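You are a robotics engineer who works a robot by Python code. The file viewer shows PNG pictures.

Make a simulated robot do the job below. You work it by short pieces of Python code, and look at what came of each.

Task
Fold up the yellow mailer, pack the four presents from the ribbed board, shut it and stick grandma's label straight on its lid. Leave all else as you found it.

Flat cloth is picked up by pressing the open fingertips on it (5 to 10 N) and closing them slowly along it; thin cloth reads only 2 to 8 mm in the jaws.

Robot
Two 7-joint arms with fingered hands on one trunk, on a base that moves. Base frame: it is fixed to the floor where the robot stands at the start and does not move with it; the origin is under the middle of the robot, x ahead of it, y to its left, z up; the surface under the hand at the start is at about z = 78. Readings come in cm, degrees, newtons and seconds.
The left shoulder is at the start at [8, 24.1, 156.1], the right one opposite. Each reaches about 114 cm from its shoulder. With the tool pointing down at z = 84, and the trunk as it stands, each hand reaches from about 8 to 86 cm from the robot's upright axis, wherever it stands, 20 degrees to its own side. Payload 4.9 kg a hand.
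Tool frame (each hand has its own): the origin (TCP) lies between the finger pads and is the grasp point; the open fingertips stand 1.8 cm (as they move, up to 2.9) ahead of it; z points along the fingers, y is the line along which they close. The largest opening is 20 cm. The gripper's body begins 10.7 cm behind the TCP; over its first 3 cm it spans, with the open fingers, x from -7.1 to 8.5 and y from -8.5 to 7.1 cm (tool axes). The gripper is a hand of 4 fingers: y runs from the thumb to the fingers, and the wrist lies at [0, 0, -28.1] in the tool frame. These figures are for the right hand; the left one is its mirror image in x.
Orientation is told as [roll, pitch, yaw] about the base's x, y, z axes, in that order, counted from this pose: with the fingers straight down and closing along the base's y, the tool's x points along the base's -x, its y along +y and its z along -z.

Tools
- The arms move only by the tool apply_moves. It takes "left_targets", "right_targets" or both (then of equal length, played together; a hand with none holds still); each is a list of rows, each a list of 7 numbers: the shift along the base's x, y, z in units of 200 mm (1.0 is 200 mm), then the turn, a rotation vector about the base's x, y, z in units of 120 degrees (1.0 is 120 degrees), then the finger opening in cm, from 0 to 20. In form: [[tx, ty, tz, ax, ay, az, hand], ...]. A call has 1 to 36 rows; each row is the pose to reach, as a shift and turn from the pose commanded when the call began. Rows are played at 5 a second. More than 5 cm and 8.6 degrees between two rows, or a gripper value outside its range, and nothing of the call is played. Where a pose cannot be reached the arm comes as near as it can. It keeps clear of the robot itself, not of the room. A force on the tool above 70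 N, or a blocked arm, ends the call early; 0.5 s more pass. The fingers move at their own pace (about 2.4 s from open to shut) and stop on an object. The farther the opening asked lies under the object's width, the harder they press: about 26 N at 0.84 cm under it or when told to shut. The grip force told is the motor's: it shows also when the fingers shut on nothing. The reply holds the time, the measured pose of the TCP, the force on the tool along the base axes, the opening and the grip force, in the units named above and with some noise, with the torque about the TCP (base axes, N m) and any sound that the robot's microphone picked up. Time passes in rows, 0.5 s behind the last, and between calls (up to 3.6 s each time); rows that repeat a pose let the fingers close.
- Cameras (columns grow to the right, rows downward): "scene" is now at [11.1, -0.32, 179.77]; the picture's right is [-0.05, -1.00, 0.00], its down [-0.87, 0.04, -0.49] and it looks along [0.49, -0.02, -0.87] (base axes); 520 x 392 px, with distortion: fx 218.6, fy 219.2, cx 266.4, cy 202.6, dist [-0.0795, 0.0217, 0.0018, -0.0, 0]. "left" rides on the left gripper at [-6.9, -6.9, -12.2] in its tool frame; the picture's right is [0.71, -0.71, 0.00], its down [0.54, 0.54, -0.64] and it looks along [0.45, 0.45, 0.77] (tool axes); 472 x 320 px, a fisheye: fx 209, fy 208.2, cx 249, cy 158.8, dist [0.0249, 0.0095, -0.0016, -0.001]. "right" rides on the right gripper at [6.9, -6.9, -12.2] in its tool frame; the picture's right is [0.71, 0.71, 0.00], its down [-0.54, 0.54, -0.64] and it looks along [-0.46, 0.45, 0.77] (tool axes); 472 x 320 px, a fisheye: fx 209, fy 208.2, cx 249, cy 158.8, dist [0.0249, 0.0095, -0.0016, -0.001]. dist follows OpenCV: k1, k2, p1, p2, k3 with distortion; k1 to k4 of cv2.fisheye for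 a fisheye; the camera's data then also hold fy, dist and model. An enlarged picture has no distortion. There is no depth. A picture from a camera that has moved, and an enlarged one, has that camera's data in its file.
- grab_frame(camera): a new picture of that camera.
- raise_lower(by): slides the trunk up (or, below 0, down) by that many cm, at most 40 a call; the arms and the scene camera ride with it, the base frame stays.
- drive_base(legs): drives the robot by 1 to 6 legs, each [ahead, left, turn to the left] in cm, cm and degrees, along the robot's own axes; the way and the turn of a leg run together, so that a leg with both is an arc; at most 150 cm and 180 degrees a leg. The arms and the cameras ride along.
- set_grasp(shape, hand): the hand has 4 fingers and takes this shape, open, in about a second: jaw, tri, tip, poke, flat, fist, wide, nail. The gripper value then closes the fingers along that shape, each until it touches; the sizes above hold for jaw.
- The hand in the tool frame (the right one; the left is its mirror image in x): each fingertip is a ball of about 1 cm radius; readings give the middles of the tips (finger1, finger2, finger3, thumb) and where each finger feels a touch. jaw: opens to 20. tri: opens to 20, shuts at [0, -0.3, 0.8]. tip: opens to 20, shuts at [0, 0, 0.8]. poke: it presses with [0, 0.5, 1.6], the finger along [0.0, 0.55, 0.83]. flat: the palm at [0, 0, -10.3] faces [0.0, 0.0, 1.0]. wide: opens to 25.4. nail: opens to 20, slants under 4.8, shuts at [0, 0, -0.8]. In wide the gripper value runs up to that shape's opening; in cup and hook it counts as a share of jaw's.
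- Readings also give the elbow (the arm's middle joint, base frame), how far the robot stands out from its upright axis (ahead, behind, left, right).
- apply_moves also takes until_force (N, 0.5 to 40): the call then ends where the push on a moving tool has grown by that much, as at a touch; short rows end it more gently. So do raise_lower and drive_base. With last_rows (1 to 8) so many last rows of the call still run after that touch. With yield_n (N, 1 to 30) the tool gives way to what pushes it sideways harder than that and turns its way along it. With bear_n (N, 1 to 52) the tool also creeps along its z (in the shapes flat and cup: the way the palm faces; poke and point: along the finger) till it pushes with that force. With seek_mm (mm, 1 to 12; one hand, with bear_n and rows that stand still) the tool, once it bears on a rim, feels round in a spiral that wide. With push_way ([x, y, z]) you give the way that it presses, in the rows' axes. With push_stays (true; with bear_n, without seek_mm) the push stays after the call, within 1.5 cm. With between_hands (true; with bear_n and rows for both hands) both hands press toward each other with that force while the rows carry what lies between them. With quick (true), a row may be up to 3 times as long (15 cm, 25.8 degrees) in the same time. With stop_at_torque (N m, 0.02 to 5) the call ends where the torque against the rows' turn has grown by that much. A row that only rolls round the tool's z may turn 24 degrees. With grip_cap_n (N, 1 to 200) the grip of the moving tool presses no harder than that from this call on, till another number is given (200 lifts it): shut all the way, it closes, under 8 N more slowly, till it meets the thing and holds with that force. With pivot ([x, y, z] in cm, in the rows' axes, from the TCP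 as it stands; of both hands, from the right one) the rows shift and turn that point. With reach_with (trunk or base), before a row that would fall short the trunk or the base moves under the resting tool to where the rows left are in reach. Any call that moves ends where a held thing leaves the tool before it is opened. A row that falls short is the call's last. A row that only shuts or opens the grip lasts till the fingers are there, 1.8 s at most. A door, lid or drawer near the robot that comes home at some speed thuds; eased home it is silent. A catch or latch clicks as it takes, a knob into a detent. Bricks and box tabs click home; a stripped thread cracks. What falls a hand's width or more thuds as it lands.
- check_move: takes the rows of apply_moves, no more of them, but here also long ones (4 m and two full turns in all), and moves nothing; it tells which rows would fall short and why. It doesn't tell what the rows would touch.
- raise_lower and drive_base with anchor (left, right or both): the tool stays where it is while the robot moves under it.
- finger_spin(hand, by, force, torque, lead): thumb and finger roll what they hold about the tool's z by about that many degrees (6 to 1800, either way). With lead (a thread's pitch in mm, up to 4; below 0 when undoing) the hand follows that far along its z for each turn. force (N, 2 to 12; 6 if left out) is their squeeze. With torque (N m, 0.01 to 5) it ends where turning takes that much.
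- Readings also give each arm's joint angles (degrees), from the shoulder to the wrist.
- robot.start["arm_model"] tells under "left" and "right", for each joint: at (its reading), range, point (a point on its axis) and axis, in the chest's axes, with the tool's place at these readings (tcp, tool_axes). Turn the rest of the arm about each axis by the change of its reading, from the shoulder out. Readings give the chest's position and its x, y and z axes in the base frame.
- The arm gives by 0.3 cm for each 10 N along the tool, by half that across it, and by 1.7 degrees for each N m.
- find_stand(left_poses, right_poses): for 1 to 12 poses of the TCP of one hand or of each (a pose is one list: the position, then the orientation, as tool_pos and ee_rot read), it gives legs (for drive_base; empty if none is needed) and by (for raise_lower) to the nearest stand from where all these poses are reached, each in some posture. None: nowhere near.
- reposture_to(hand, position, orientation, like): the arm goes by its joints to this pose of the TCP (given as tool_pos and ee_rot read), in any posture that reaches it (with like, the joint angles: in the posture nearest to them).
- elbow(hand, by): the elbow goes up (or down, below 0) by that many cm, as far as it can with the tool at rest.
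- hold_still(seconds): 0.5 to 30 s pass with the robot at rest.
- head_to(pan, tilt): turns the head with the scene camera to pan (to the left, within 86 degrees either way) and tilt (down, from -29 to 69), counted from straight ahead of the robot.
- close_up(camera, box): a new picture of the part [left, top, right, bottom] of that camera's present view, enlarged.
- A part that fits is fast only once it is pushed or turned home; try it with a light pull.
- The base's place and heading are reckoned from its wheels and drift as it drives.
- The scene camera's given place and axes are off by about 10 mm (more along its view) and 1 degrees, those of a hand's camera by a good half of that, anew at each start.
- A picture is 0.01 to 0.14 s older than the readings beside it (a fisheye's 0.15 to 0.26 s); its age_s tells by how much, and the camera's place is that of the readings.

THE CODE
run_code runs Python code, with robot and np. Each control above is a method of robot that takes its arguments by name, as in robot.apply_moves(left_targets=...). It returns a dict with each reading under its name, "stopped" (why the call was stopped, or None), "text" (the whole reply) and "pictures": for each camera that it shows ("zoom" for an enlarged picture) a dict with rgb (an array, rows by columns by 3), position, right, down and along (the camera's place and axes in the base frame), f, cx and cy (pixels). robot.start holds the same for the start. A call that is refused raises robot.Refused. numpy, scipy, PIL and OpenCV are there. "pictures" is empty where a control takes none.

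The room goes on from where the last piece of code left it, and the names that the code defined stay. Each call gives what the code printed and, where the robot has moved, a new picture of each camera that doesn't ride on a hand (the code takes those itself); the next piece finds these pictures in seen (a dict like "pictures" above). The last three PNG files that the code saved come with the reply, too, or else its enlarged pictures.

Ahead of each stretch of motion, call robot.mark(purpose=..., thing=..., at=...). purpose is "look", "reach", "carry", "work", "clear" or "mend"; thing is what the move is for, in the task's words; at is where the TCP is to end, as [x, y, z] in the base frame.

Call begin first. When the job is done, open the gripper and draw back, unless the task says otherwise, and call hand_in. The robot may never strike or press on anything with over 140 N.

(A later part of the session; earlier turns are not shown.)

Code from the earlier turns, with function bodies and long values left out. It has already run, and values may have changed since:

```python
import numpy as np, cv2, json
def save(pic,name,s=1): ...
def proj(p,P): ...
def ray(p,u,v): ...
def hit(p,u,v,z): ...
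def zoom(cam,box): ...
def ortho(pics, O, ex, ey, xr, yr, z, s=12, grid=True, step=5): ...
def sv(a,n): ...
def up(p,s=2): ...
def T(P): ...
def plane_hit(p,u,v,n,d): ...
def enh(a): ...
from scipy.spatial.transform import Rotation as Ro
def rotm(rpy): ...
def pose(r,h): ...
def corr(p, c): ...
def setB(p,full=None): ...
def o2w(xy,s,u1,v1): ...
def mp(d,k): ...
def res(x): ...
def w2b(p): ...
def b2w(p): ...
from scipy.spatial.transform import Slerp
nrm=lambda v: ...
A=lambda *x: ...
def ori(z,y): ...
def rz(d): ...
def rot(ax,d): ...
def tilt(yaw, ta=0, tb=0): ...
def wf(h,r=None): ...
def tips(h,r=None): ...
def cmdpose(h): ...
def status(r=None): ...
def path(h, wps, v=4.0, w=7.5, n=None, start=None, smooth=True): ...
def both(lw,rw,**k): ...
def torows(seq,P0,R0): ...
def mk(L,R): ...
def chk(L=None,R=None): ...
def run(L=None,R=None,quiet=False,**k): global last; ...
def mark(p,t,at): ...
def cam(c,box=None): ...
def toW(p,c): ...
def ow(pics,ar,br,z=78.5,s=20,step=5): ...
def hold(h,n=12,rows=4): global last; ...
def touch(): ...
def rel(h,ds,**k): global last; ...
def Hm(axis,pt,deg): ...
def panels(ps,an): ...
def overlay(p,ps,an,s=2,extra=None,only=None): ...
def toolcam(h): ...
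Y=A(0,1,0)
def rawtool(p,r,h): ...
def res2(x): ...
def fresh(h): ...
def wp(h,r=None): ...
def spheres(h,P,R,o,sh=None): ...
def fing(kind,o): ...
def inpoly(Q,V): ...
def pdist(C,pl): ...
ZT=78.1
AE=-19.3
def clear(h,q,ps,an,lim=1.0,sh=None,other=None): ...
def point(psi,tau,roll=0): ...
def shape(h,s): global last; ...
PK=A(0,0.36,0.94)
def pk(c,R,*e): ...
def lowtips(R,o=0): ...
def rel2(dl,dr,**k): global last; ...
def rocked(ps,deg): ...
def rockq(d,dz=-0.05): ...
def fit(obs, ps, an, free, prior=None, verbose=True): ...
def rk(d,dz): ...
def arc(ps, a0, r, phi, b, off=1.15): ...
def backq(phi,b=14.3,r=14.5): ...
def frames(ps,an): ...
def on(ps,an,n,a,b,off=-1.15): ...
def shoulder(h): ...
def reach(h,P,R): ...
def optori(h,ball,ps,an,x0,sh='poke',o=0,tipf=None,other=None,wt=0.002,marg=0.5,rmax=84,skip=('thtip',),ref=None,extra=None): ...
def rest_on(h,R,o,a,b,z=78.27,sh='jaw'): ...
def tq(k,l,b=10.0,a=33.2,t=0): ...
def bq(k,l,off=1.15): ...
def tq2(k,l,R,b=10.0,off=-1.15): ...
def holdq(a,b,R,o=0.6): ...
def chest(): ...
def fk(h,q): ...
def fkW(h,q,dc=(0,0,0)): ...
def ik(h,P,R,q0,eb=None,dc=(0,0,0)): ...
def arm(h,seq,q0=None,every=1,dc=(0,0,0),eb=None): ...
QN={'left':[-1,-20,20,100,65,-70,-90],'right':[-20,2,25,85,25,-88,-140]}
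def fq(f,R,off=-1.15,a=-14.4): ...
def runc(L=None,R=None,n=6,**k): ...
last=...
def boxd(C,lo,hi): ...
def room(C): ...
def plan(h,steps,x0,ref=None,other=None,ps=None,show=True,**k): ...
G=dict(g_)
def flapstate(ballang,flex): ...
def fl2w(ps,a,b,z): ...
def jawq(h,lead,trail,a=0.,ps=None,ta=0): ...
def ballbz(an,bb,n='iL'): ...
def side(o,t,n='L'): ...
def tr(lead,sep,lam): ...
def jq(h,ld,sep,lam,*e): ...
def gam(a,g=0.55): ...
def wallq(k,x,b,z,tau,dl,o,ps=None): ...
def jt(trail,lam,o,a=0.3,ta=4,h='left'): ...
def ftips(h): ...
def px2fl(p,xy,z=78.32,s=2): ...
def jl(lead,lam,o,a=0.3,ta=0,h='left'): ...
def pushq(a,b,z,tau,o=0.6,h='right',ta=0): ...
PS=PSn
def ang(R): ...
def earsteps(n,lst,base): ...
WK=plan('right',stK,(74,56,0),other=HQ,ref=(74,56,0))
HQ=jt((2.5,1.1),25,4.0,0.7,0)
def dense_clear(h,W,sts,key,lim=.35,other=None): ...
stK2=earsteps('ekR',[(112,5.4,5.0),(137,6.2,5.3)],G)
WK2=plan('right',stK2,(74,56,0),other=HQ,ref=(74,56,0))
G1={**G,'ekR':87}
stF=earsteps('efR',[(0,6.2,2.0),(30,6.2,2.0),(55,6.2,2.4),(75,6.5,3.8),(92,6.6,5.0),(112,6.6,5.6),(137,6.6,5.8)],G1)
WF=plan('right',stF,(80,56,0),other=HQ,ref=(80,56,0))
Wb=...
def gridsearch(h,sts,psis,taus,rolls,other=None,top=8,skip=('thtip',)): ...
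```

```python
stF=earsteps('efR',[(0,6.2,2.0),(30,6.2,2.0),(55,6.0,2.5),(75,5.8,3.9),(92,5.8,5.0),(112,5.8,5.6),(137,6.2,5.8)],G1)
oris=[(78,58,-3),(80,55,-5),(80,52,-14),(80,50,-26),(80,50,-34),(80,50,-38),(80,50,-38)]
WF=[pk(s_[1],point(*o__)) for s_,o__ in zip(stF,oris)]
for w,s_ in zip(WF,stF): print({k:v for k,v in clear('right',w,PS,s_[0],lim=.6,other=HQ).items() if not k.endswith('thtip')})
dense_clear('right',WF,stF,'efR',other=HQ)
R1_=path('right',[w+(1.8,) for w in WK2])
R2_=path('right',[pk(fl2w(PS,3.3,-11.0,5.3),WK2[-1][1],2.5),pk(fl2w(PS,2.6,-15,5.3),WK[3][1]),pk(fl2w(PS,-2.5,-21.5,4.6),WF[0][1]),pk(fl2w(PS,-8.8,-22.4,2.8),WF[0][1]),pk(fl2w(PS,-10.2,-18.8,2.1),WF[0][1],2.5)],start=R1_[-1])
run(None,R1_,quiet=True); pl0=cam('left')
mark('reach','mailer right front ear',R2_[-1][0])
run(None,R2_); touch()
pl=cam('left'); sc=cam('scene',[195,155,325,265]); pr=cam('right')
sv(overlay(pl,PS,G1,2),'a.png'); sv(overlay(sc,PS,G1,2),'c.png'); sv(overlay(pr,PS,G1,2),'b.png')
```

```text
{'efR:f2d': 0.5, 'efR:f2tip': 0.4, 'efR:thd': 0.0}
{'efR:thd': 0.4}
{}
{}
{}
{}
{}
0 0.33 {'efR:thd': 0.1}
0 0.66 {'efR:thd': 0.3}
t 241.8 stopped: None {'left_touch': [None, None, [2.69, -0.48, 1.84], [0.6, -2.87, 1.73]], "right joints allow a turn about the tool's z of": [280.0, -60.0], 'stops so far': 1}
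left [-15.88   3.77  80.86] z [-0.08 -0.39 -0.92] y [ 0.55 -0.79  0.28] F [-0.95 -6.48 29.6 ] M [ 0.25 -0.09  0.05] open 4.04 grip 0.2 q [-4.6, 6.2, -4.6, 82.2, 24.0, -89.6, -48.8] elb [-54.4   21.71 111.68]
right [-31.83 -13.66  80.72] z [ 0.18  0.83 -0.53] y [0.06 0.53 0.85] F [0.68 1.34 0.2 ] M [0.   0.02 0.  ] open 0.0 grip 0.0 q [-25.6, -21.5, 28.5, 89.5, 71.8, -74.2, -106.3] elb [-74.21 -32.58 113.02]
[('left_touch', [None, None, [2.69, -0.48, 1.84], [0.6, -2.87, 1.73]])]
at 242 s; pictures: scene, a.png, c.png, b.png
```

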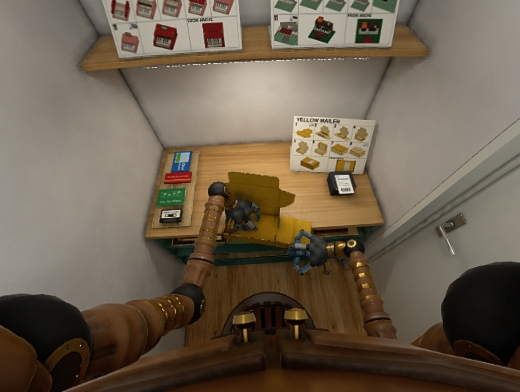

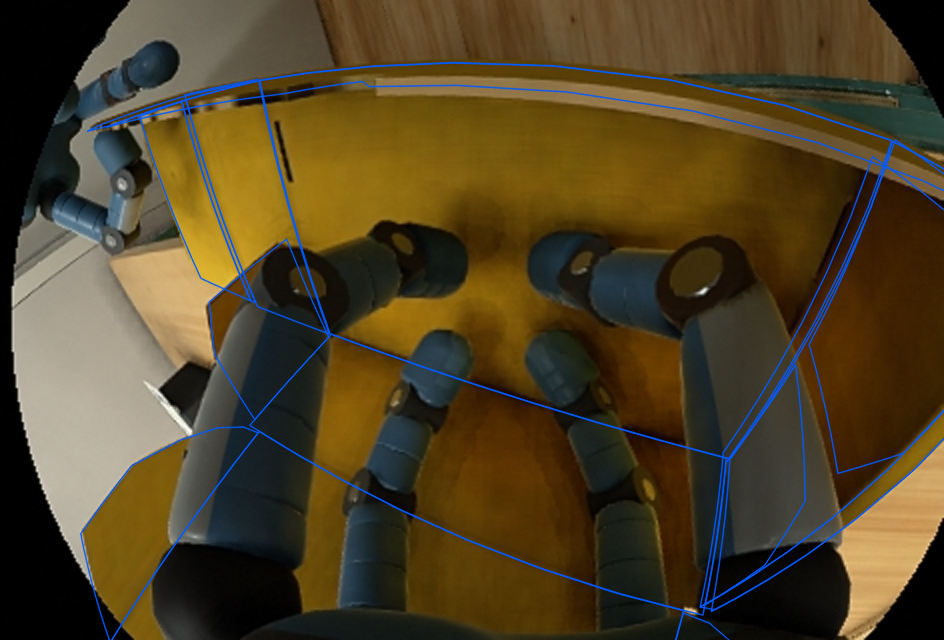

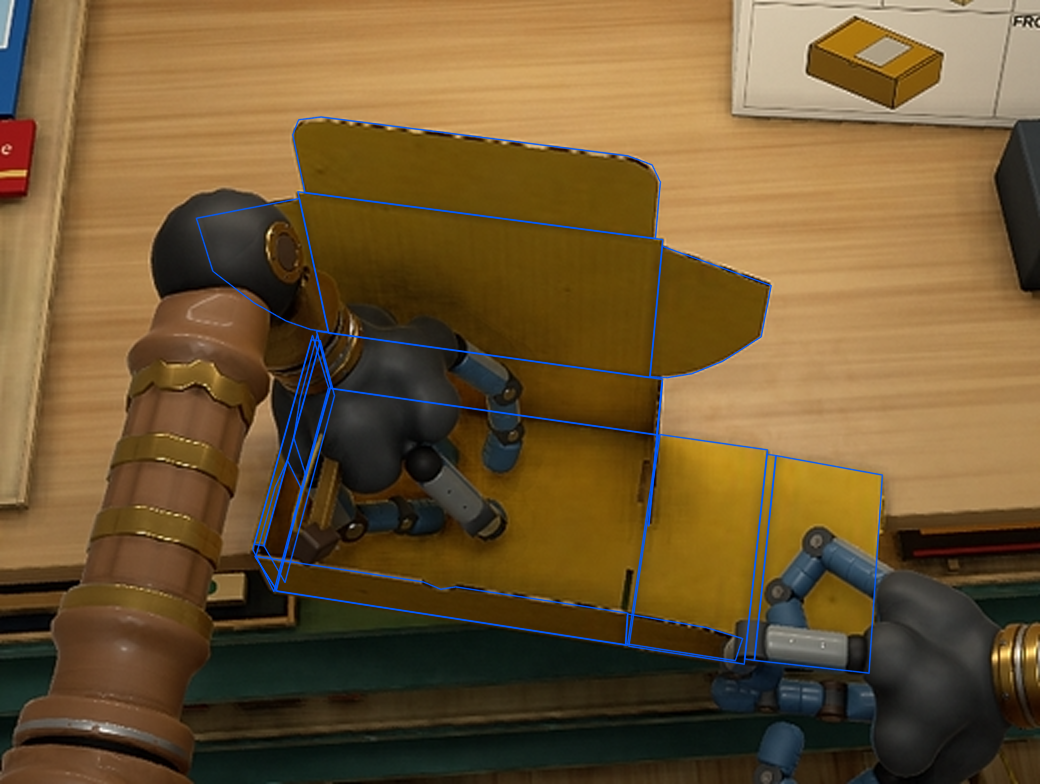

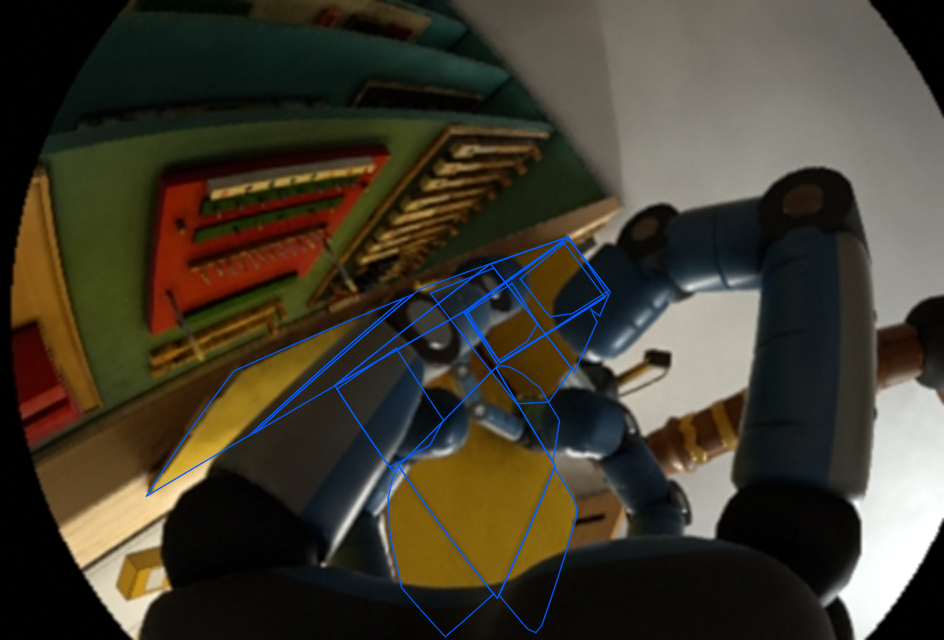

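```python
mark('work','fold mailer right front ear',WF[-1][0])
run(None,path('right',[w+(2.0,) for w in WF])); touch()
pl=cam('left'); sc=cam('scene',[195,155,325,265]); sf=cam('scene')
sv(overlay(pl,PS,stF[-1][0],2),'a.png'); sv(overlay(sc,PS,stF[-1][0],2),'c.png')
for bb in (-58,-62,-65): print([plane_hit(sf,u_,v_,Y,bb) for u_,v_ in [(441,229),(452,254),(455,221)]])
```

```text
t 244.6 stopped: None {'left_touch': [None, None, [2.76, -0.53, 1.85], [0.6, -2.91, 1.8]], 'right_touch': [None, None, None, [0.15, 0.59, 1.45]], "right joints allow a turn about the tool's z of": [300.0, -50.0], 'stops so far': 1}
left [-15.88   3.78  80.85] z [-0.09 -0.39 -0.92] y [ 0.54 -0.79  0.28] F [-1.53 -5.76 30.6 ] M [ 0.3  -0.07 -0.08] open 4.06 grip 0.0 q [-4.6, 6.1, -4.6, 82.3, 24.0, -89.7, -48.9] elb [-54.22  21.99 112.03]
right [-22.05  -5.32  84.79] z [ 0.13  0.76 -0.64] y [-0.52  0.6   0.6 ] F [ 0.09 -0.18  0.4 ] M [ 0.04  0.01 -0.03] open 0.0 grip 0.0 q [-34.5, -11.0, 28.6, 93.2, 55.5, -74.1, -123.2] elb [-66.5  -29.64 111.36]
[('left_touch', [None, None, [2.76, -0.53, 1.85], [0.6, -2.91, 1.8]]), ('right_touch', [None, None, None, [0.15, 0.59, 1.45]])]
[array([-38.93, -58.  , 117.38]), array([-46.94, -58.  , 117.17]), array([-38.94, -58.  , 123.47])]
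[array([-37.41, -62.  , 112.97]), array([-45.99, -62.  , 112.75]), array([-37.42, -62.  , 119.49])]
[array([-36.27, -65.  , 109.66]), array([-45.27, -65.  , 109.43]), array([-36.28, -65.  , 116.51])]
at 245 s; pictures: scene, a.png, c.png
```

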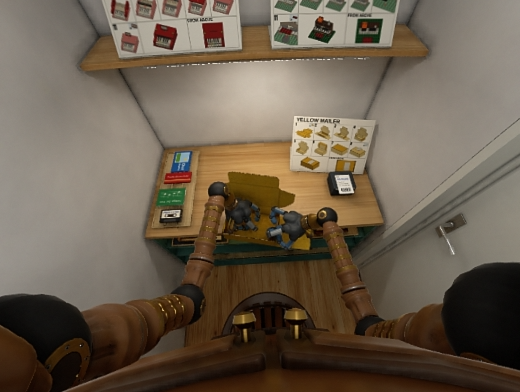

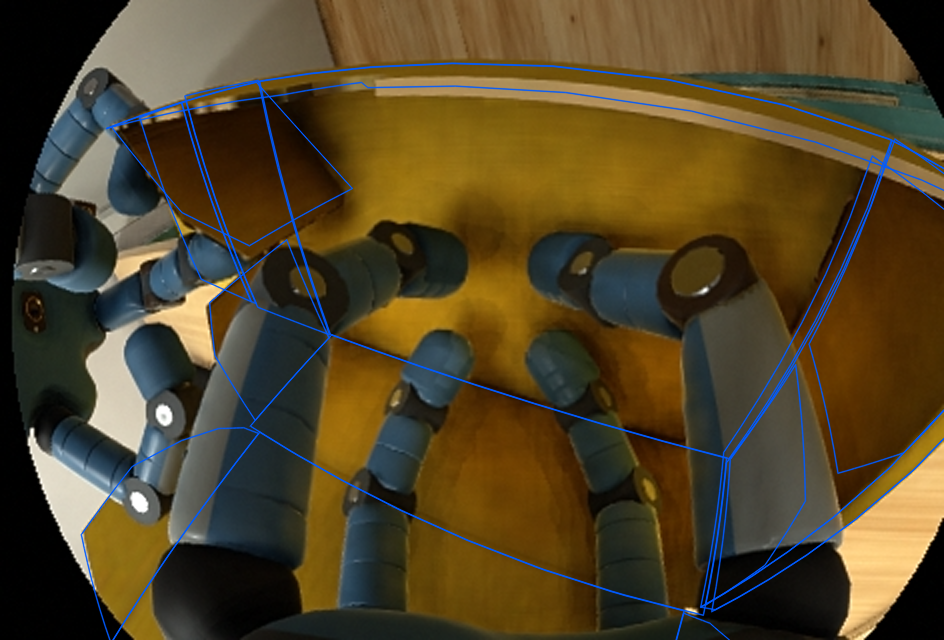

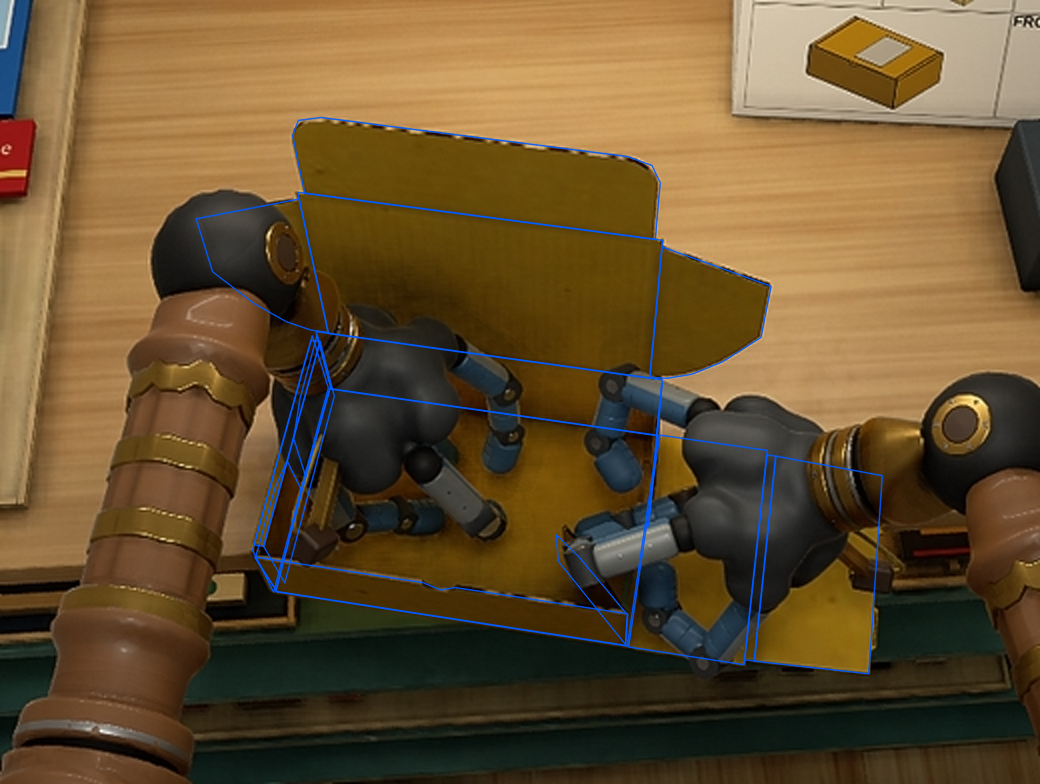

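```python
G.update(ekR=87,efR=87)
Rsh=jl((20,10),55,10,-3,0,'right')[1]; Psh=fl2w(PS,-3,-22.5,11.2)
print(clear('right',(Psh,Rsh,20),PS,G,lim=2.5,sh='jaw',other=HQ))
Rq_=WF[-1][1]
Rx=path('right',[pk(fl2w(PS,-2.6,-11.3,5.7),Rq_,2.5),pk(fl2w(PS,-2.7,-15.5,6.3),Rq_),(Psh,Rsh,0)])
print([clear('right',q,PS,G,lim=.5) for q in Rx])
mark('reach','mailer right side flap',fl2w(PS,-3,-30,-4))
run(None,Rx,quiet=True); shape('right','jaw'); status()
pr=cam('right'); sc=cam('scene',[195,155,345,275])
sv(overlay(pr,PS,G,2),'a.png'); sv(overlay(sc,PS,G,2),'c.png')
```

```text
{}
[{'efR:thm': 0.3, 'efR:thd': -1.0, 'efR:thtip': 0.4}, {}, {}, {}, {}, {}, {}, {}, {}, {}, {}, {}, {}, {}]
t 248.8 stopped: None {'left_touch': [None, None, [2.82, -0.58, 1.9], [0.65, -2.93, 1.84]], 'stops so far': 1}
left [-15.87   3.78  80.89] z [-0.08 -0.39 -0.92] y [ 0.54 -0.79  0.28] F [-1.   -6.39 31.1 ] M [ 0.3  -0.07 -0.07] open 4.01 grip 0.0 q [-4.6, 6.2, -4.6, 82.2, 23.9, -89.6, -48.9] elb [-54.33  21.53 111.99]
right [-25.25 -18.06  89.43] z [ 0.19  0.8  -0.57] y [0.78 0.24 0.58] F [-0.14 -0.62  0.1 ] M [-0.03  0.02  0.01] open 18.99 grip 0.0 q [-20.8, -15.3, 33.9, 99.5, 63.4, -88.0, -47.7] elb [-70.65 -30.76 112.11]
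at 249 s; pictures: scene, a.png, c.png
```

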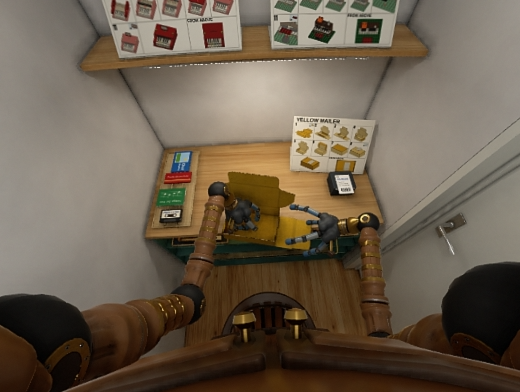

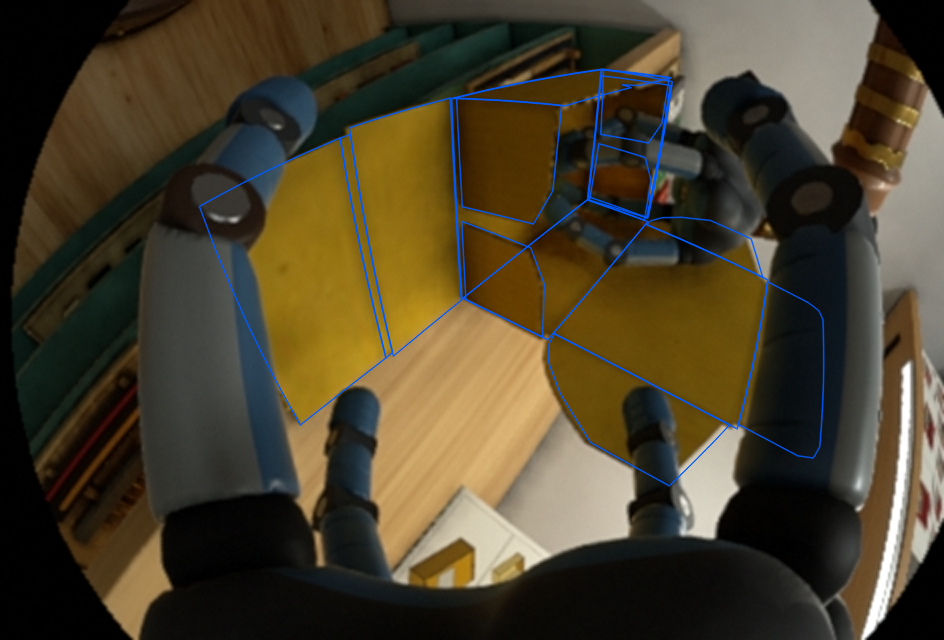

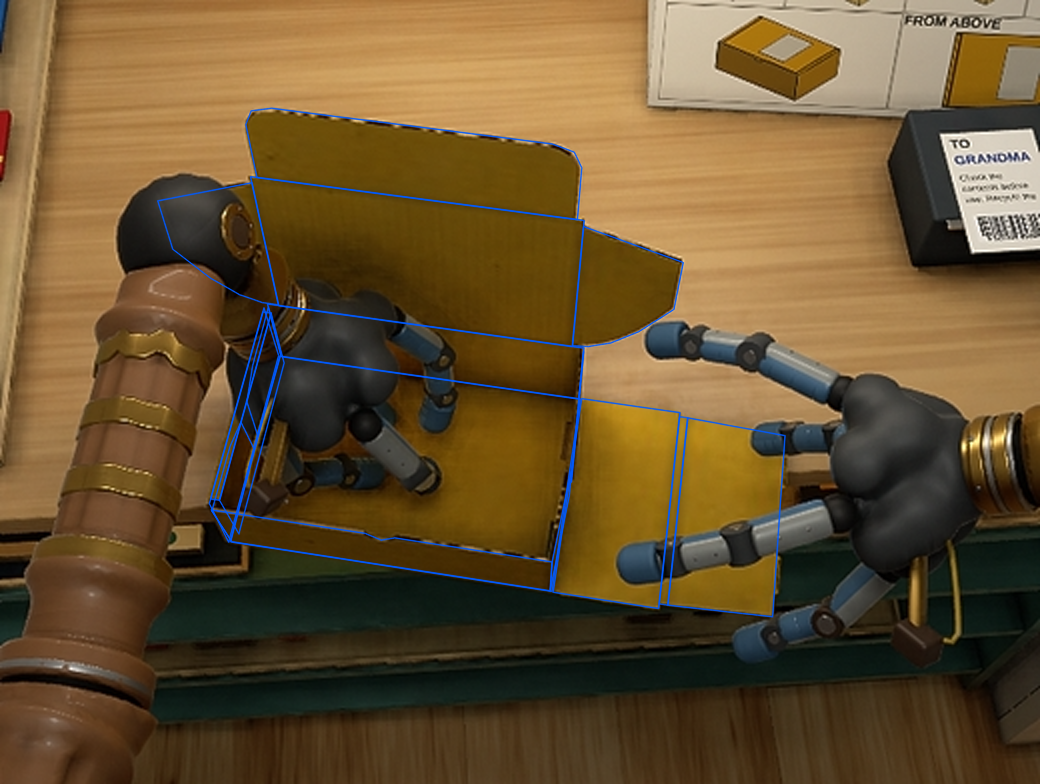

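```python
oR_=7.2; sepR=(1+oR_/2)*2**.5
def bbz(o,t,bb): return ballbz(side(o,t),bb)
def jr(ld,lam,a,o=oR_): return jl(ld,lam,o,a,0,'right')
LIFT=[]
for o__,t_,bb,lam,a_ in [(0,0,28.0,62,-2.6),(14,10,27.9,56,-2.4),(30,14,27.7,48,-2.0),(46,16,27.3,41,-1.4),(62,16,26.8,38,-0.9),(77,16,26.4,37,-0.6),(90,18,26.0,36,-0.5)]:
    an_={**G,**side(o__,t_,'R')}; ld=bbz(o__,t_,bb); th_=np.radians(o__+t_); n_=A(np.sin(th_),-np.cos(th_))
    for dd in np.arange(0,1.5,.05):
        q=jr(ld+n_*dd,lam,a_); c_=clear('right',q,PS,an_,lim=-0.02)
        if not c_: break
    LIFT.append((an_,q)); print(o__,ld+n_*dd,round(dd,2),clear('right',q,PS,an_,lim=.15),round(reach('right',*q[:2]),1),(q[0]-28.1*q[1][:,2]).round(1))
RR=[]
for t_,bb,bt in [(45,25.6,14.4),(70,25.3,13.6),(95,25.3,13.55),(118,25.5,13.55),(135,25.8,13.65),(152,26.2,14.6),(168,26.5,15.9),(183,26.8,17.35)]:
    ld=bbz(90,t_,bb); lam=np.degrees(np.arccos(min((bt-ld[0])/sepR,1))); lam=lam if t_<160 else {168:4,183:-3}[t_]
    q=jr(ld,lam,-0.5); an_={**G,**side(90,t_,'R')}; RR.append((an_,q))
    print(t_,ld,round(lam),tr(ld,sepR,lam),{k:v for k,v in clear('right',q,PS,an_,lim=1,other=(*wp('left'),4)).items() if k[:2] not in('ef','ek','oR','iR')})
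Wa=[jr(A(27.5,6.5),58,-2.8,12),jr(A(30.0,1.5),62,-2.6,oR_+1),jr(A(29.9,-1.0),62,-2.6)+(2,)]
Ra=path('right',Wa,n=10)
for q in Ra: print(np.round(q[0],1),round(q[2],1),clear('right',q,PS,G,lim=.8),round(reach('right',*q[:2]),1),(q[0]-28.1*q[1][:,2]).round(1))
Rl_=path('right',[q+(3,) for _,q in LIFT],start=Ra[-1])
qq=arm('right',Ra+Rl_+[q for _,q in RR],every=4); print(chk(None,Ra+Rl_)['text'][:150])
```

```text
0 [28.   -2.35] 1.2 {'iR:f1d': -0.0, 'iR:f2d': -0.0} 80.2 [-32.1 -50.   86.6]
14 [27.72  3.4 ] 0.55 {'iR:f1d': -0.0, 'iR:f2d': -0.0} 72.7 [-31.5 -48.6  95.1]
30 [25.62  8.  ] 0.3 {'iR:f1d': -0.0, 'iR:f2d': -0.0} 65.4 [-30.2 -44.5 103.2]
46 [22.39 11.21] 0.15 {'iR:f1d': -0.0, 'iR:f2d': -0.0} 60.4 [-28.4 -39.3 109.2]
62 [18.66 13.07] 0.0 {'iR:f1d': 0.1, 'iR:f1tip': 0.1, 'iR:f2d': 0.1, 'iR:f2tip': 0.1} 58.2 [-26.8 -34.8 112.1]
77 [15.08 13.85] 0.0 {'iR:f1tip': 0.1, 'iR:f2tip': 0.1} 57.6 [-25.6 -31.  113.3]
90 [11.82 13.7 ] 0.0 {'iR:f1tip': 0.0, 'iR:f2tip': 0.1} 57.9 [-24.7 -27.5 113.5]
45 [ 9.64 12.59] 43 [14.4   8.15] {'rR:f3tip': 0.9, 'rR:thtip': 0.9}
70 [ 8.29 10.97] 35 [13.6   7.22] {'rR:f3d': 0.8, 'rR:f3tip': 0.3, 'rR:thd': 0.8, 'rR:thtip': 0.3}
95 [7.44 9.05] 20 [13.55  6.83] {'rR:f3d': 0.6, 'rR:f3tip': 0.4, 'rR:thd': 0.6, 'rR:thtip': 0.4}
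118 [7.24 7.04] 14 [13.55  5.45] {}
135 [7.52 5.45] 20 [13.65  3.27] {}
152 [8.27 3.87] 13 [14.6   2.39] {}
168 [9.46 2.68] 4 [15.95  2.23] {}
183 [10.91  1.88] -3 [17.41  2.22] {'floor:f1tip': 0.8, 'floor:f2tip': 0.8, 'f:f1m': 0.9}
[-25.7 -20.2  87.8] 18.6 {} 64.2 [-30.9 -42.7 103.7]
[-26.  -21.9  86.4] 17.2 {} 65.8 [-31.3 -44.6 102.1]
[-26.3 -23.4  85. ] 15.8 {} 67.5 [-31.6 -46.2 100.4]
[-26.6 -24.7  83.5] 14.4 {} 69.2 [-31.9 -47.7  98.8]
[-26.7 -25.7  82. ] 13.0 {} 70.9 [-32.1 -48.9  97.1]
[-26.9 -26.6  80.6] 11.6 {} 72.7 [-32.2 -49.9  95.3]
[-26.9 -27.4  79.1] 10.2 {} 74.8 [-32.4 -51.1  93.2]
[-27.  -27.9  77.6] 8.8 {} 76.8 [-32.5 -51.9  91. ]
[-27.  -27.9  76.2] 7.8 {'iR:f1tip': 0.5, 'iR:f2tip': 0.5} 78.3 [-32.6 -52.1  89.3]
[-26.9 -27.7  74.8] 7.2 {'iR:f1d': 0.8, 'iR:f1tip': 0.6, 'iR:f2d': 0.8, 'iR:f2tip': 0.6} 79.4 [-32.5 -51.9  88. ]
   right 0 [  0 -11  22  95  59 -94 -54] [-69 -27 112] 
   right 4 [  8  -6  24  81  55 -99 -68] [-65 -27 111] 
   right 8 [ -22    5   70   61   44 -102  -85] [-57 -27 112] 
   right 12 [ 14  -4  19  78  52 -97 -70] [-64 -27 111] 
   right 16 [ -4 -10  17 105  42 -94 -42] [-68 -27 111] 
   right 20 [-13  -9  13 102  44 -84 -33] [-66 -27 111] 
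   right 24 [-48  -5  32  98  20 -84 -17] [-62 -27 111] 
   right 27 [-124   -5   98   91    3  -94   -6] [-58 -27 112] 
every row is in reach
right fingertips at the last pose, as now bent (base frame): [[44.4, 9.1, 94.9], [56.4, -0.7, 94.9], [48.5, -10.5, 85.8], [36.5,
at 249 s; pictures: scene
```

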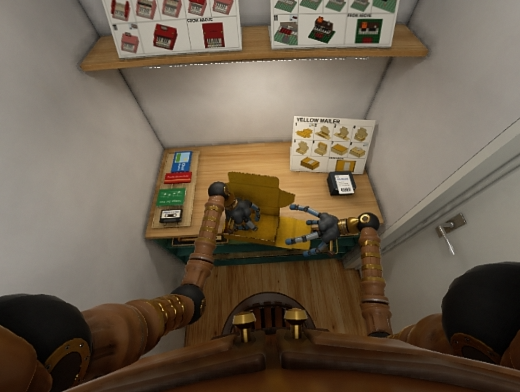

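```python
LIFT[0]=(LIFT[0][0],jr(A(28.45,-1.75),62,-2.6))
Wa=[jr(A(27.5,6.5),58,-2.8,12),jr(A(30.2,1.5),62,-2.6,oR_+1),jr(A(30.1,-1.0),62,-2.6)+(2,)]
Ra=path('right',Wa,n=10)
ok=runc(None,Ra,n=10); print(ftips('right'))
pr=cam('right'); sv(overlay(pr,PS,G,2),'a.png')
if ok and np.linalg.norm(wf('right'))<3:
    mark('work','fold mailer right side up',LIFT[-1][1][0])
    run(None,path('right',[LIFT[0][1]+(1.6,)]+[q+(3,) for _,q in LIFT[1:4]])); touch()
    pr=cam('right'); sc=cam('scene',[195,155,345,275])
    sv(overlay(pr,PS,LIFT[3][0],2),'b.png'); sv(overlay(sc,PS,LIFT[3][0],2),'c.png')
```

```text
t 251.4 stopped: None {'left_touch': [None, None, [2.79, -0.6, 2.01], [0.56, -2.98, 1.94]], "right joints allow a turn about the tool's z of": [300.0, -80.0], 'stops so far': 1}
left [-15.96   3.87  80.96] z [-0.08 -0.39 -0.92] y [ 0.54 -0.79  0.28] F [-0.73 -6.03 31.2 ] M [ 0.3  -0.16  0.04] open 3.99 grip 0.0 q [-4.6, 6.1, -4.6, 82.4, 23.9, -89.6, -48.8] elb [-54.25  21.61 112.27]
right [-27.2  -27.56  75.02] z [ 0.2   0.86 -0.47] y [0.76 0.16 0.62] F [ 0.67 -0.23  0.3 ] M [-0.03  0.04  0.05] open 7.63 grip 0.0 q [-10.7, 3.8, 56.4, 59.3, 46.5, -100.1, -85.1] elb [-57.62 -28.15 111.47]
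[[ -5.89 -30.01  -0.9 ]
 [  0.63 -30.07  -0.92]
 [  0.58 -33.08  -6.68]
 [ -6.04 -33.23  -6.8 ]]
t 253.3 stopped: None {'left_touch': [None, None, [2.8, -0.61, 1.9], [0.62, -2.89, 1.84]], 'right_touch': [None, [0.31, 6.69, -0.03], None, None], "right joints allow a turn about the tool's z of": [220.0, -150.0], 'stops so far': 1}
left [-15.96   3.9   80.95] z [-0.08 -0.38 -0.92] y [ 0.54 -0.79  0.28] F [-1.06 -3.97 31.5 ] M [ 0.29 -0.06 -0.02] open 3.95 grip 0.0 q [-4.6, 6.2, -4.6, 82.3, 23.9, -89.7, -48.9] elb [-54.17  21.57 112.16]
right [-24.46 -21.09  88.1 ] z [ 0.15  0.63 -0.76] y [0.81 0.37 0.46] F [-0.59 -1.07 -0.4 ] M [ 0.03 -0.04 -0.01] open 7.22 grip 0.0 q [-26.0, -14.3, 36.9, 103.8, 49.1, -89.6, -41.2] elb [-69.25 -30.93 111.82]
[('left_touch', [None, None, [2.8, -0.61, 1.9], [0.62, -2.89, 1.84]]), ('right_touch', [None, [0.31, 6.69, -0.03], None, None])]
at 253 s; pictures: scene, a.png, b.png, c.png
```

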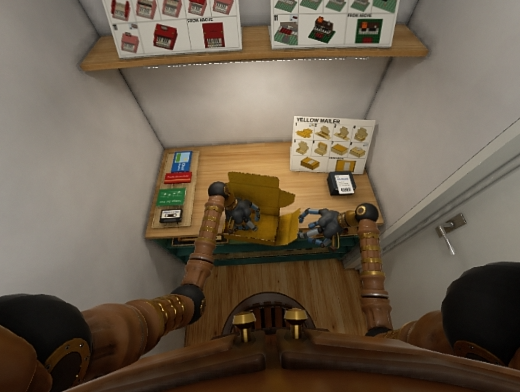

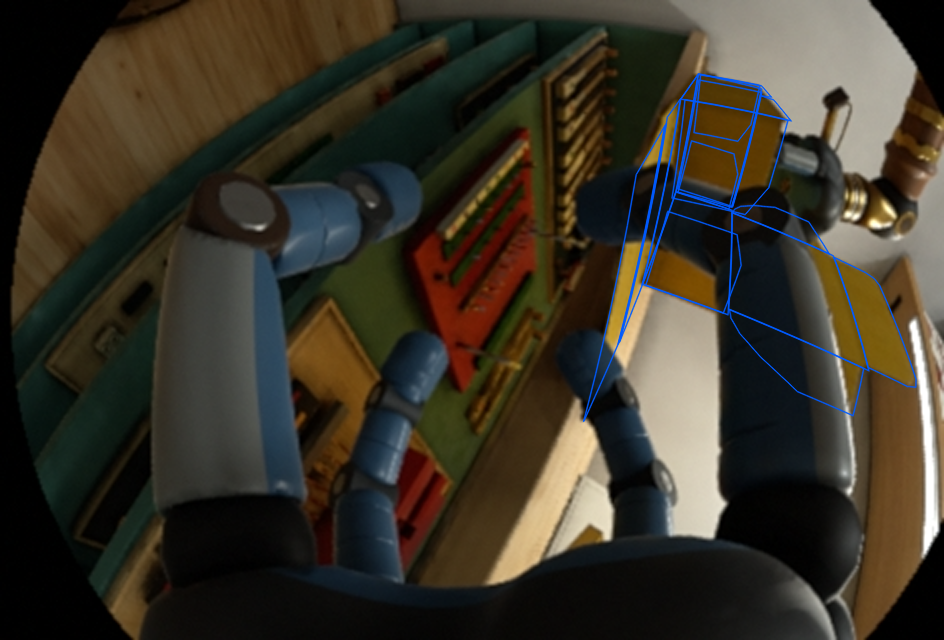

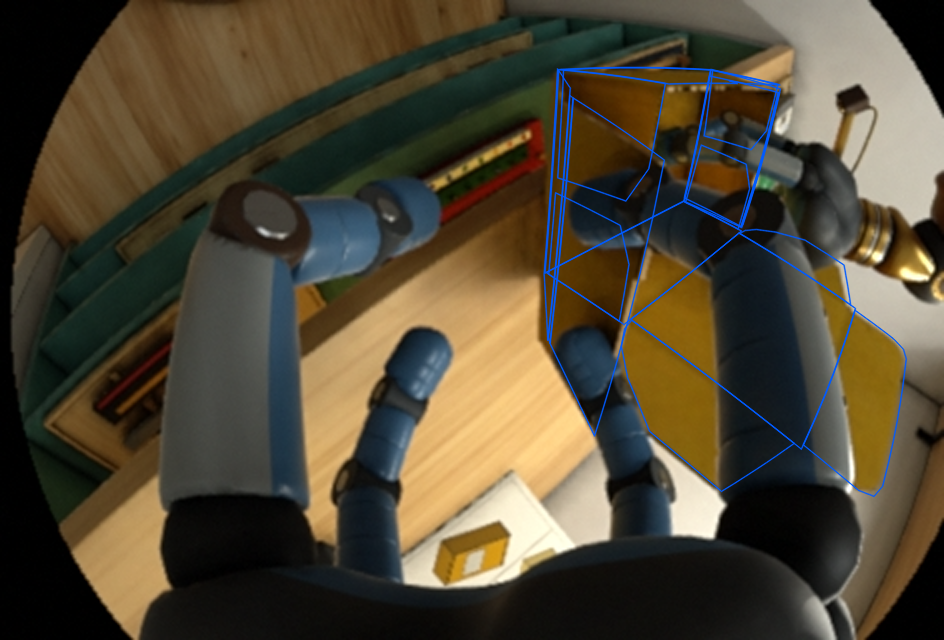

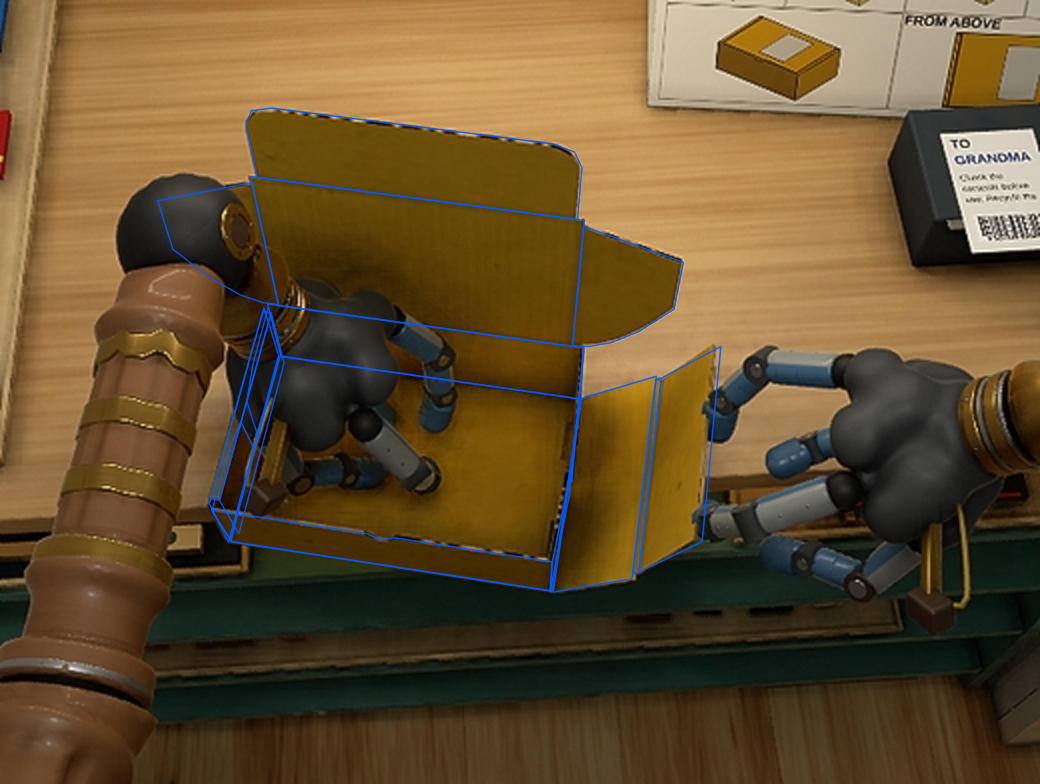

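```python
mark('work','roll mailer right inner panel',RR[-1][1][0])
run(None,path('right',[q+(3,) for _,q in LIFT[4:]]+[q+(2,) for _,q in RR[:2]])); touch(); print(ftips('right'))
pr=cam('right'); pl=cam('left')
sv(overlay(pr,PS,RR[1][0],2),'b.png'); sv(overlay(pl,PS,RR[1][0],2),'c.png')
```

```text
t 255.1 stopped: None {'left_touch': [None, None, [2.85, -0.64, 1.93], [0.61, -2.86, 1.91]], 'right_touch': [[4.54, -0.59, 2.0], [-0.53, 4.57, 2.06], [-4.48, 0.52, 2.05], None], "right joints allow a turn about the tool's z of": [200.0, -150.0], 'stops so far': 1}
left [-15.97   3.91  80.95] z [-0.08 -0.39 -0.92] y [ 0.54 -0.79  0.28] F [-0.54 -5.5  31.6 ] M [ 0.33 -0.06 -0.01] open 3.97 grip 0.1 q [-4.6, 6.1, -4.6, 82.3, 23.9, -89.7, -48.8] elb [-54.19  21.63 111.88]
right [-20.42  -7.62  88.29] z [ 0.14  0.57 -0.81] y [0.82 0.4  0.42] F [ 0.39 -1.93  1.6 ] M [ 0.08 -0.06 -0.05] open 7.22 grip 0.1 q [-32.0, -9.4, 24.6, 104.1, 37.0, -82.3, -24.9] elb [-65.37 -29.08 111.35]
[('left_touch', [None, None, [2.85, -0.64, 1.93], [0.61, -2.86, 1.91]]), ('right_touch', [[4.54, -0.59, 2.0], [-0.53, 4.57, 2.06], [-4.48, 0.52, 2.05], None])]
[[ -3.87  -8.31  11.11]
 [  2.64  -8.35  11.1 ]
 [  2.59 -13.62   7.27]
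 [ -3.9  -13.59   7.27]]
at 255 s; pictures: scene, b.png, c.png
```

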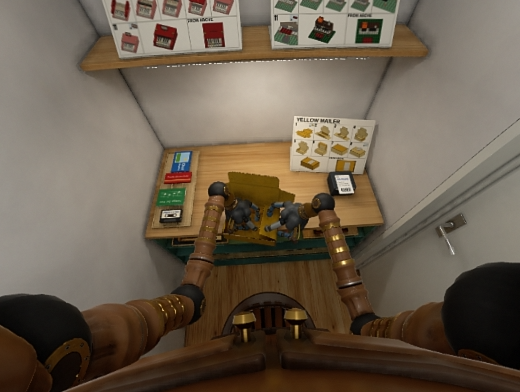

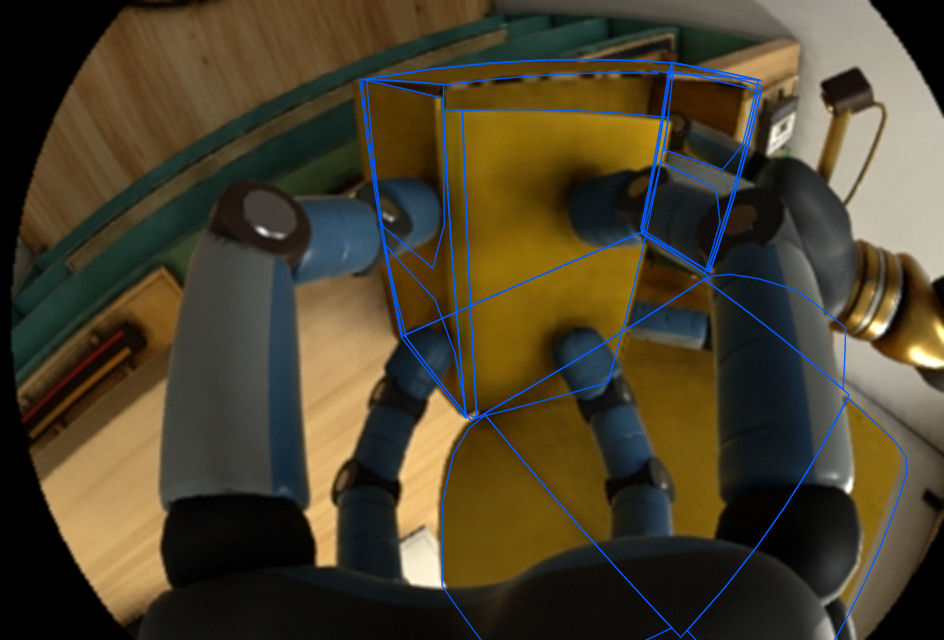

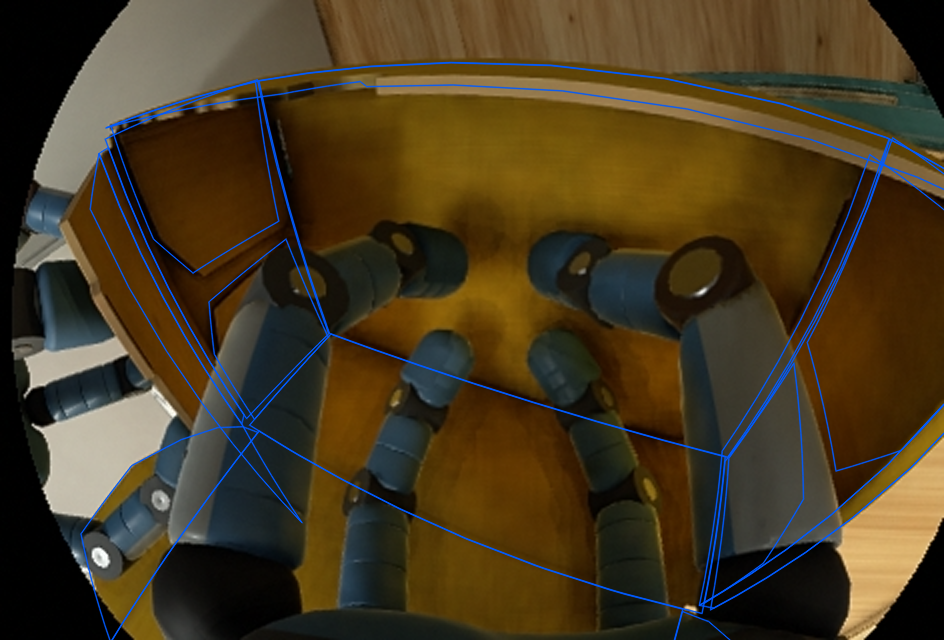

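```python
run(None,path('right',[q+(0.9,) for _,q in RR[2:6]],w=6),until_force=12); touch(); print(ftips('right'))
pr=cam('right'); pl=cam('left'); zr=cam('right',[195,20,275,100])
sv(overlay(pr,PS,RR[5][0],2),'a.png'); sv(overlay(pl,PS,RR[5][0],2),'b.png'); sv(gam(up(zr,2),.7),'c.png'); print((zr['position']-PS[:3])@rz(PS[3]))
```

```text
t 258.2 stopped: None {'left_touch': [None, None, [2.8, -0.55, 1.98], [0.58, -2.88, 1.78]], 'right_touch': [[4.14, -0.57, 1.39], [-0.56, 4.11, 1.32], None, None], "right joints allow a turn about the tool's z of": [180.0, -150.0], 'stops so far': 1}
left [-15.96   3.92  80.95] z [-0.08 -0.39 -0.92] y [ 0.54 -0.79  0.28] F [-0.01 -6.13 29.9 ] M [ 0.25 -0.07 -0.01] open 3.96 grip 0.0 q [-4.6, 6.1, -4.6, 82.4, 23.9, -89.6, -48.8] elb [-54.26  21.7  111.85]
right [-20.23  -7.83  82.39] z [ 0.04  0.22 -0.97] y [0.84 0.52 0.15] F [0.68 1.34 0.9 ] M [ 0.04 -0.   -0.05] open 7.21 grip 0.1 q [-36.6, -2.9, 19.9, 96.6, 12.6, -87.8, -15.8] elb [-61.1  -25.29 111.37]
[('left_touch', [None, None, [2.8, -0.55, 1.98], [0.58, -2.88, 1.78]]), ('right_touch', [[4.14, -0.57, 1.39], [-0.56, 4.11, 1.32], None, None])]
[[ -3.69  -8.07   4.21]
 [  2.84  -8.08   4.11]
 [  2.8  -14.4    2.6 ]
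 [ -3.69 -14.42   2.69]]
[-10.15 -14.56  16.1 ]
at 258 s; pictures: scene, a.png, b.png, c.png
```

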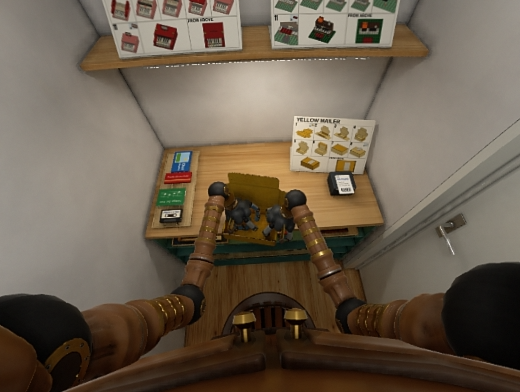

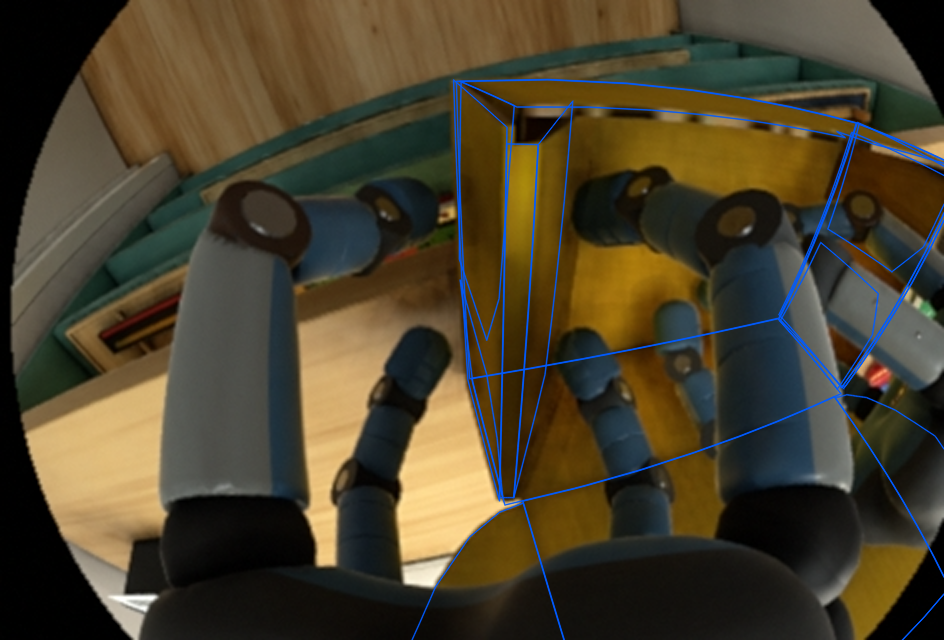

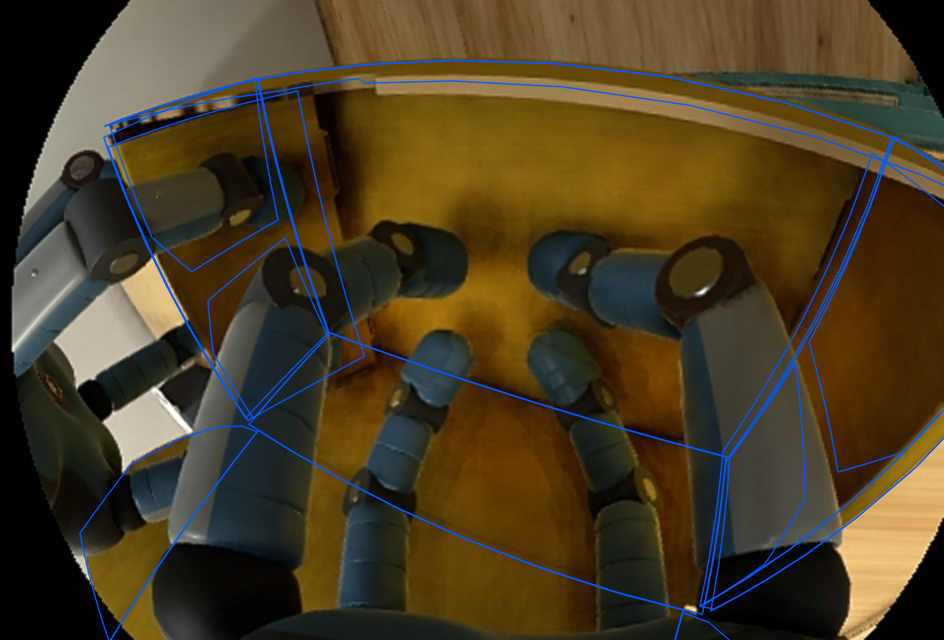

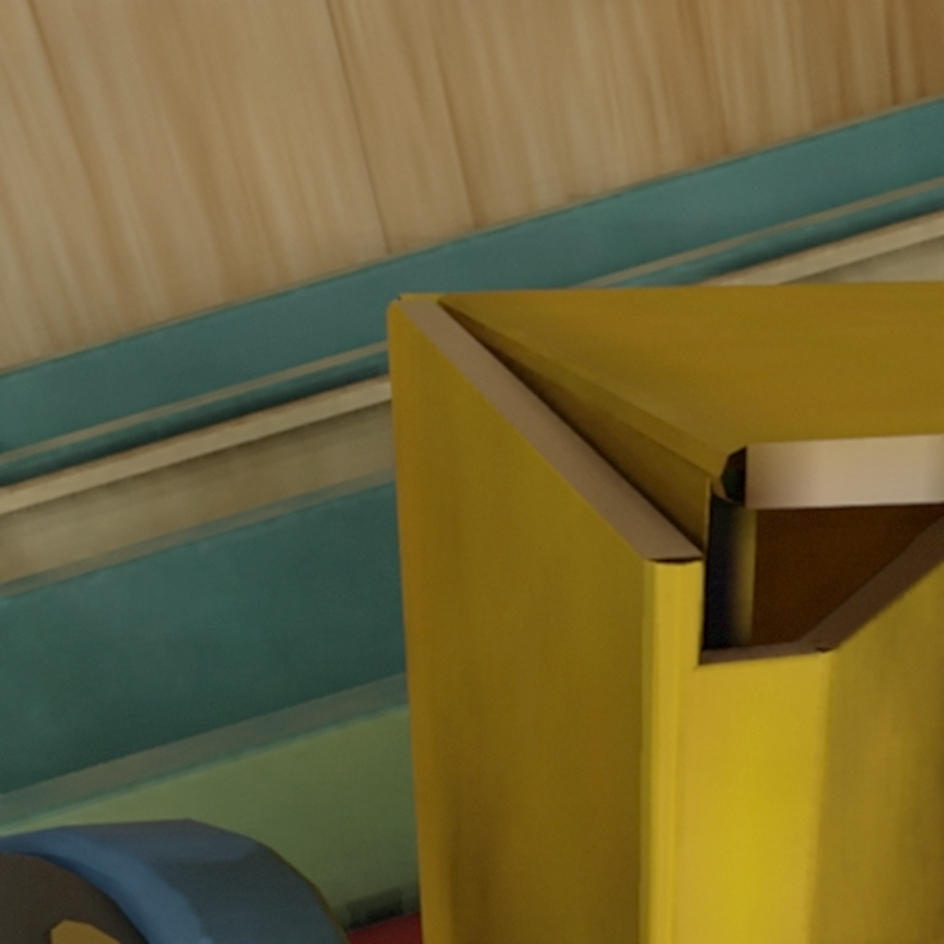

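```python
run(None,path('right',[q+(0.5,) for _,q in RR[6:]],w=4),until_force=12); touch(); print(ftips('right'))
pr=cam('right'); pl=cam('left'); zl=cam('left',[110,35,190,115])
sv(overlay(pr,PS,RR[-1][0],2),'a.png'); sv(enh(gam(up(zl,2),.6)),'b.png')
```

```text
t 260.1 stopped: stopped in row 7 (right hand): the force on the tool changed by as much as was asked; the commanded pose now lies on the row's line, as far along as the tool got {'left_touch': [None, None, [3.27, -1.12, 2.05], [0.6, -3.73, 2.07]], 'right_touch': [[4.17, -0.51, 1.16], [-0.55, 4.08, 1.11], None, None], "right joints allow a turn about the tool's z of": [180.0, -160.0], 'stops so far': 1, 'stopped in row 7 (right hand)': "the force on the tool changed by as much as was asked; the commanded pose now lies on the row's line, as far along as the tool got"}
left [-15.69   3.75  81.6 ] z [-0.08 -0.39 -0.92] y [ 0.54 -0.79  0.29] F [-0.03 -3.35 13.2 ] M [ 0.17 -0.08 -0.01] open 3.97 grip 0.0 q [-4.7, 6.0, -4.7, 83.4, 23.9, -90.0, -48.5] elb [-54.38  21.63 111.96]
right [-20.38  -8.88  81.83] z [ 0.02  0.03 -1.  ] y [0.85 0.53 0.03] F [ 1.86  7.59 -0.4 ] M [0.1  0.02 0.  ] open 7.27 grip 0.0 q [-38.4, -1.0, 17.5, 94.9, 1.5, -92.1, -11.6] elb [-59.85 -24.34 111.11]
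[('left_touch', [None, None, [3.27, -1.12, 2.05], [0.6, -3.73, 2.07]]), ('right_touch', [[4.17, -0.51, 1.16], [-0.55, 4.08, 1.11], None, None])]
[[ -3.63  -9.46   2.83]
 [  2.82  -9.4    2.94]
 [  2.95 -16.01   2.65]
 [ -3.54 -16.01   2.59]]
at 260 s; pictures: scene, a.png, b.png
```

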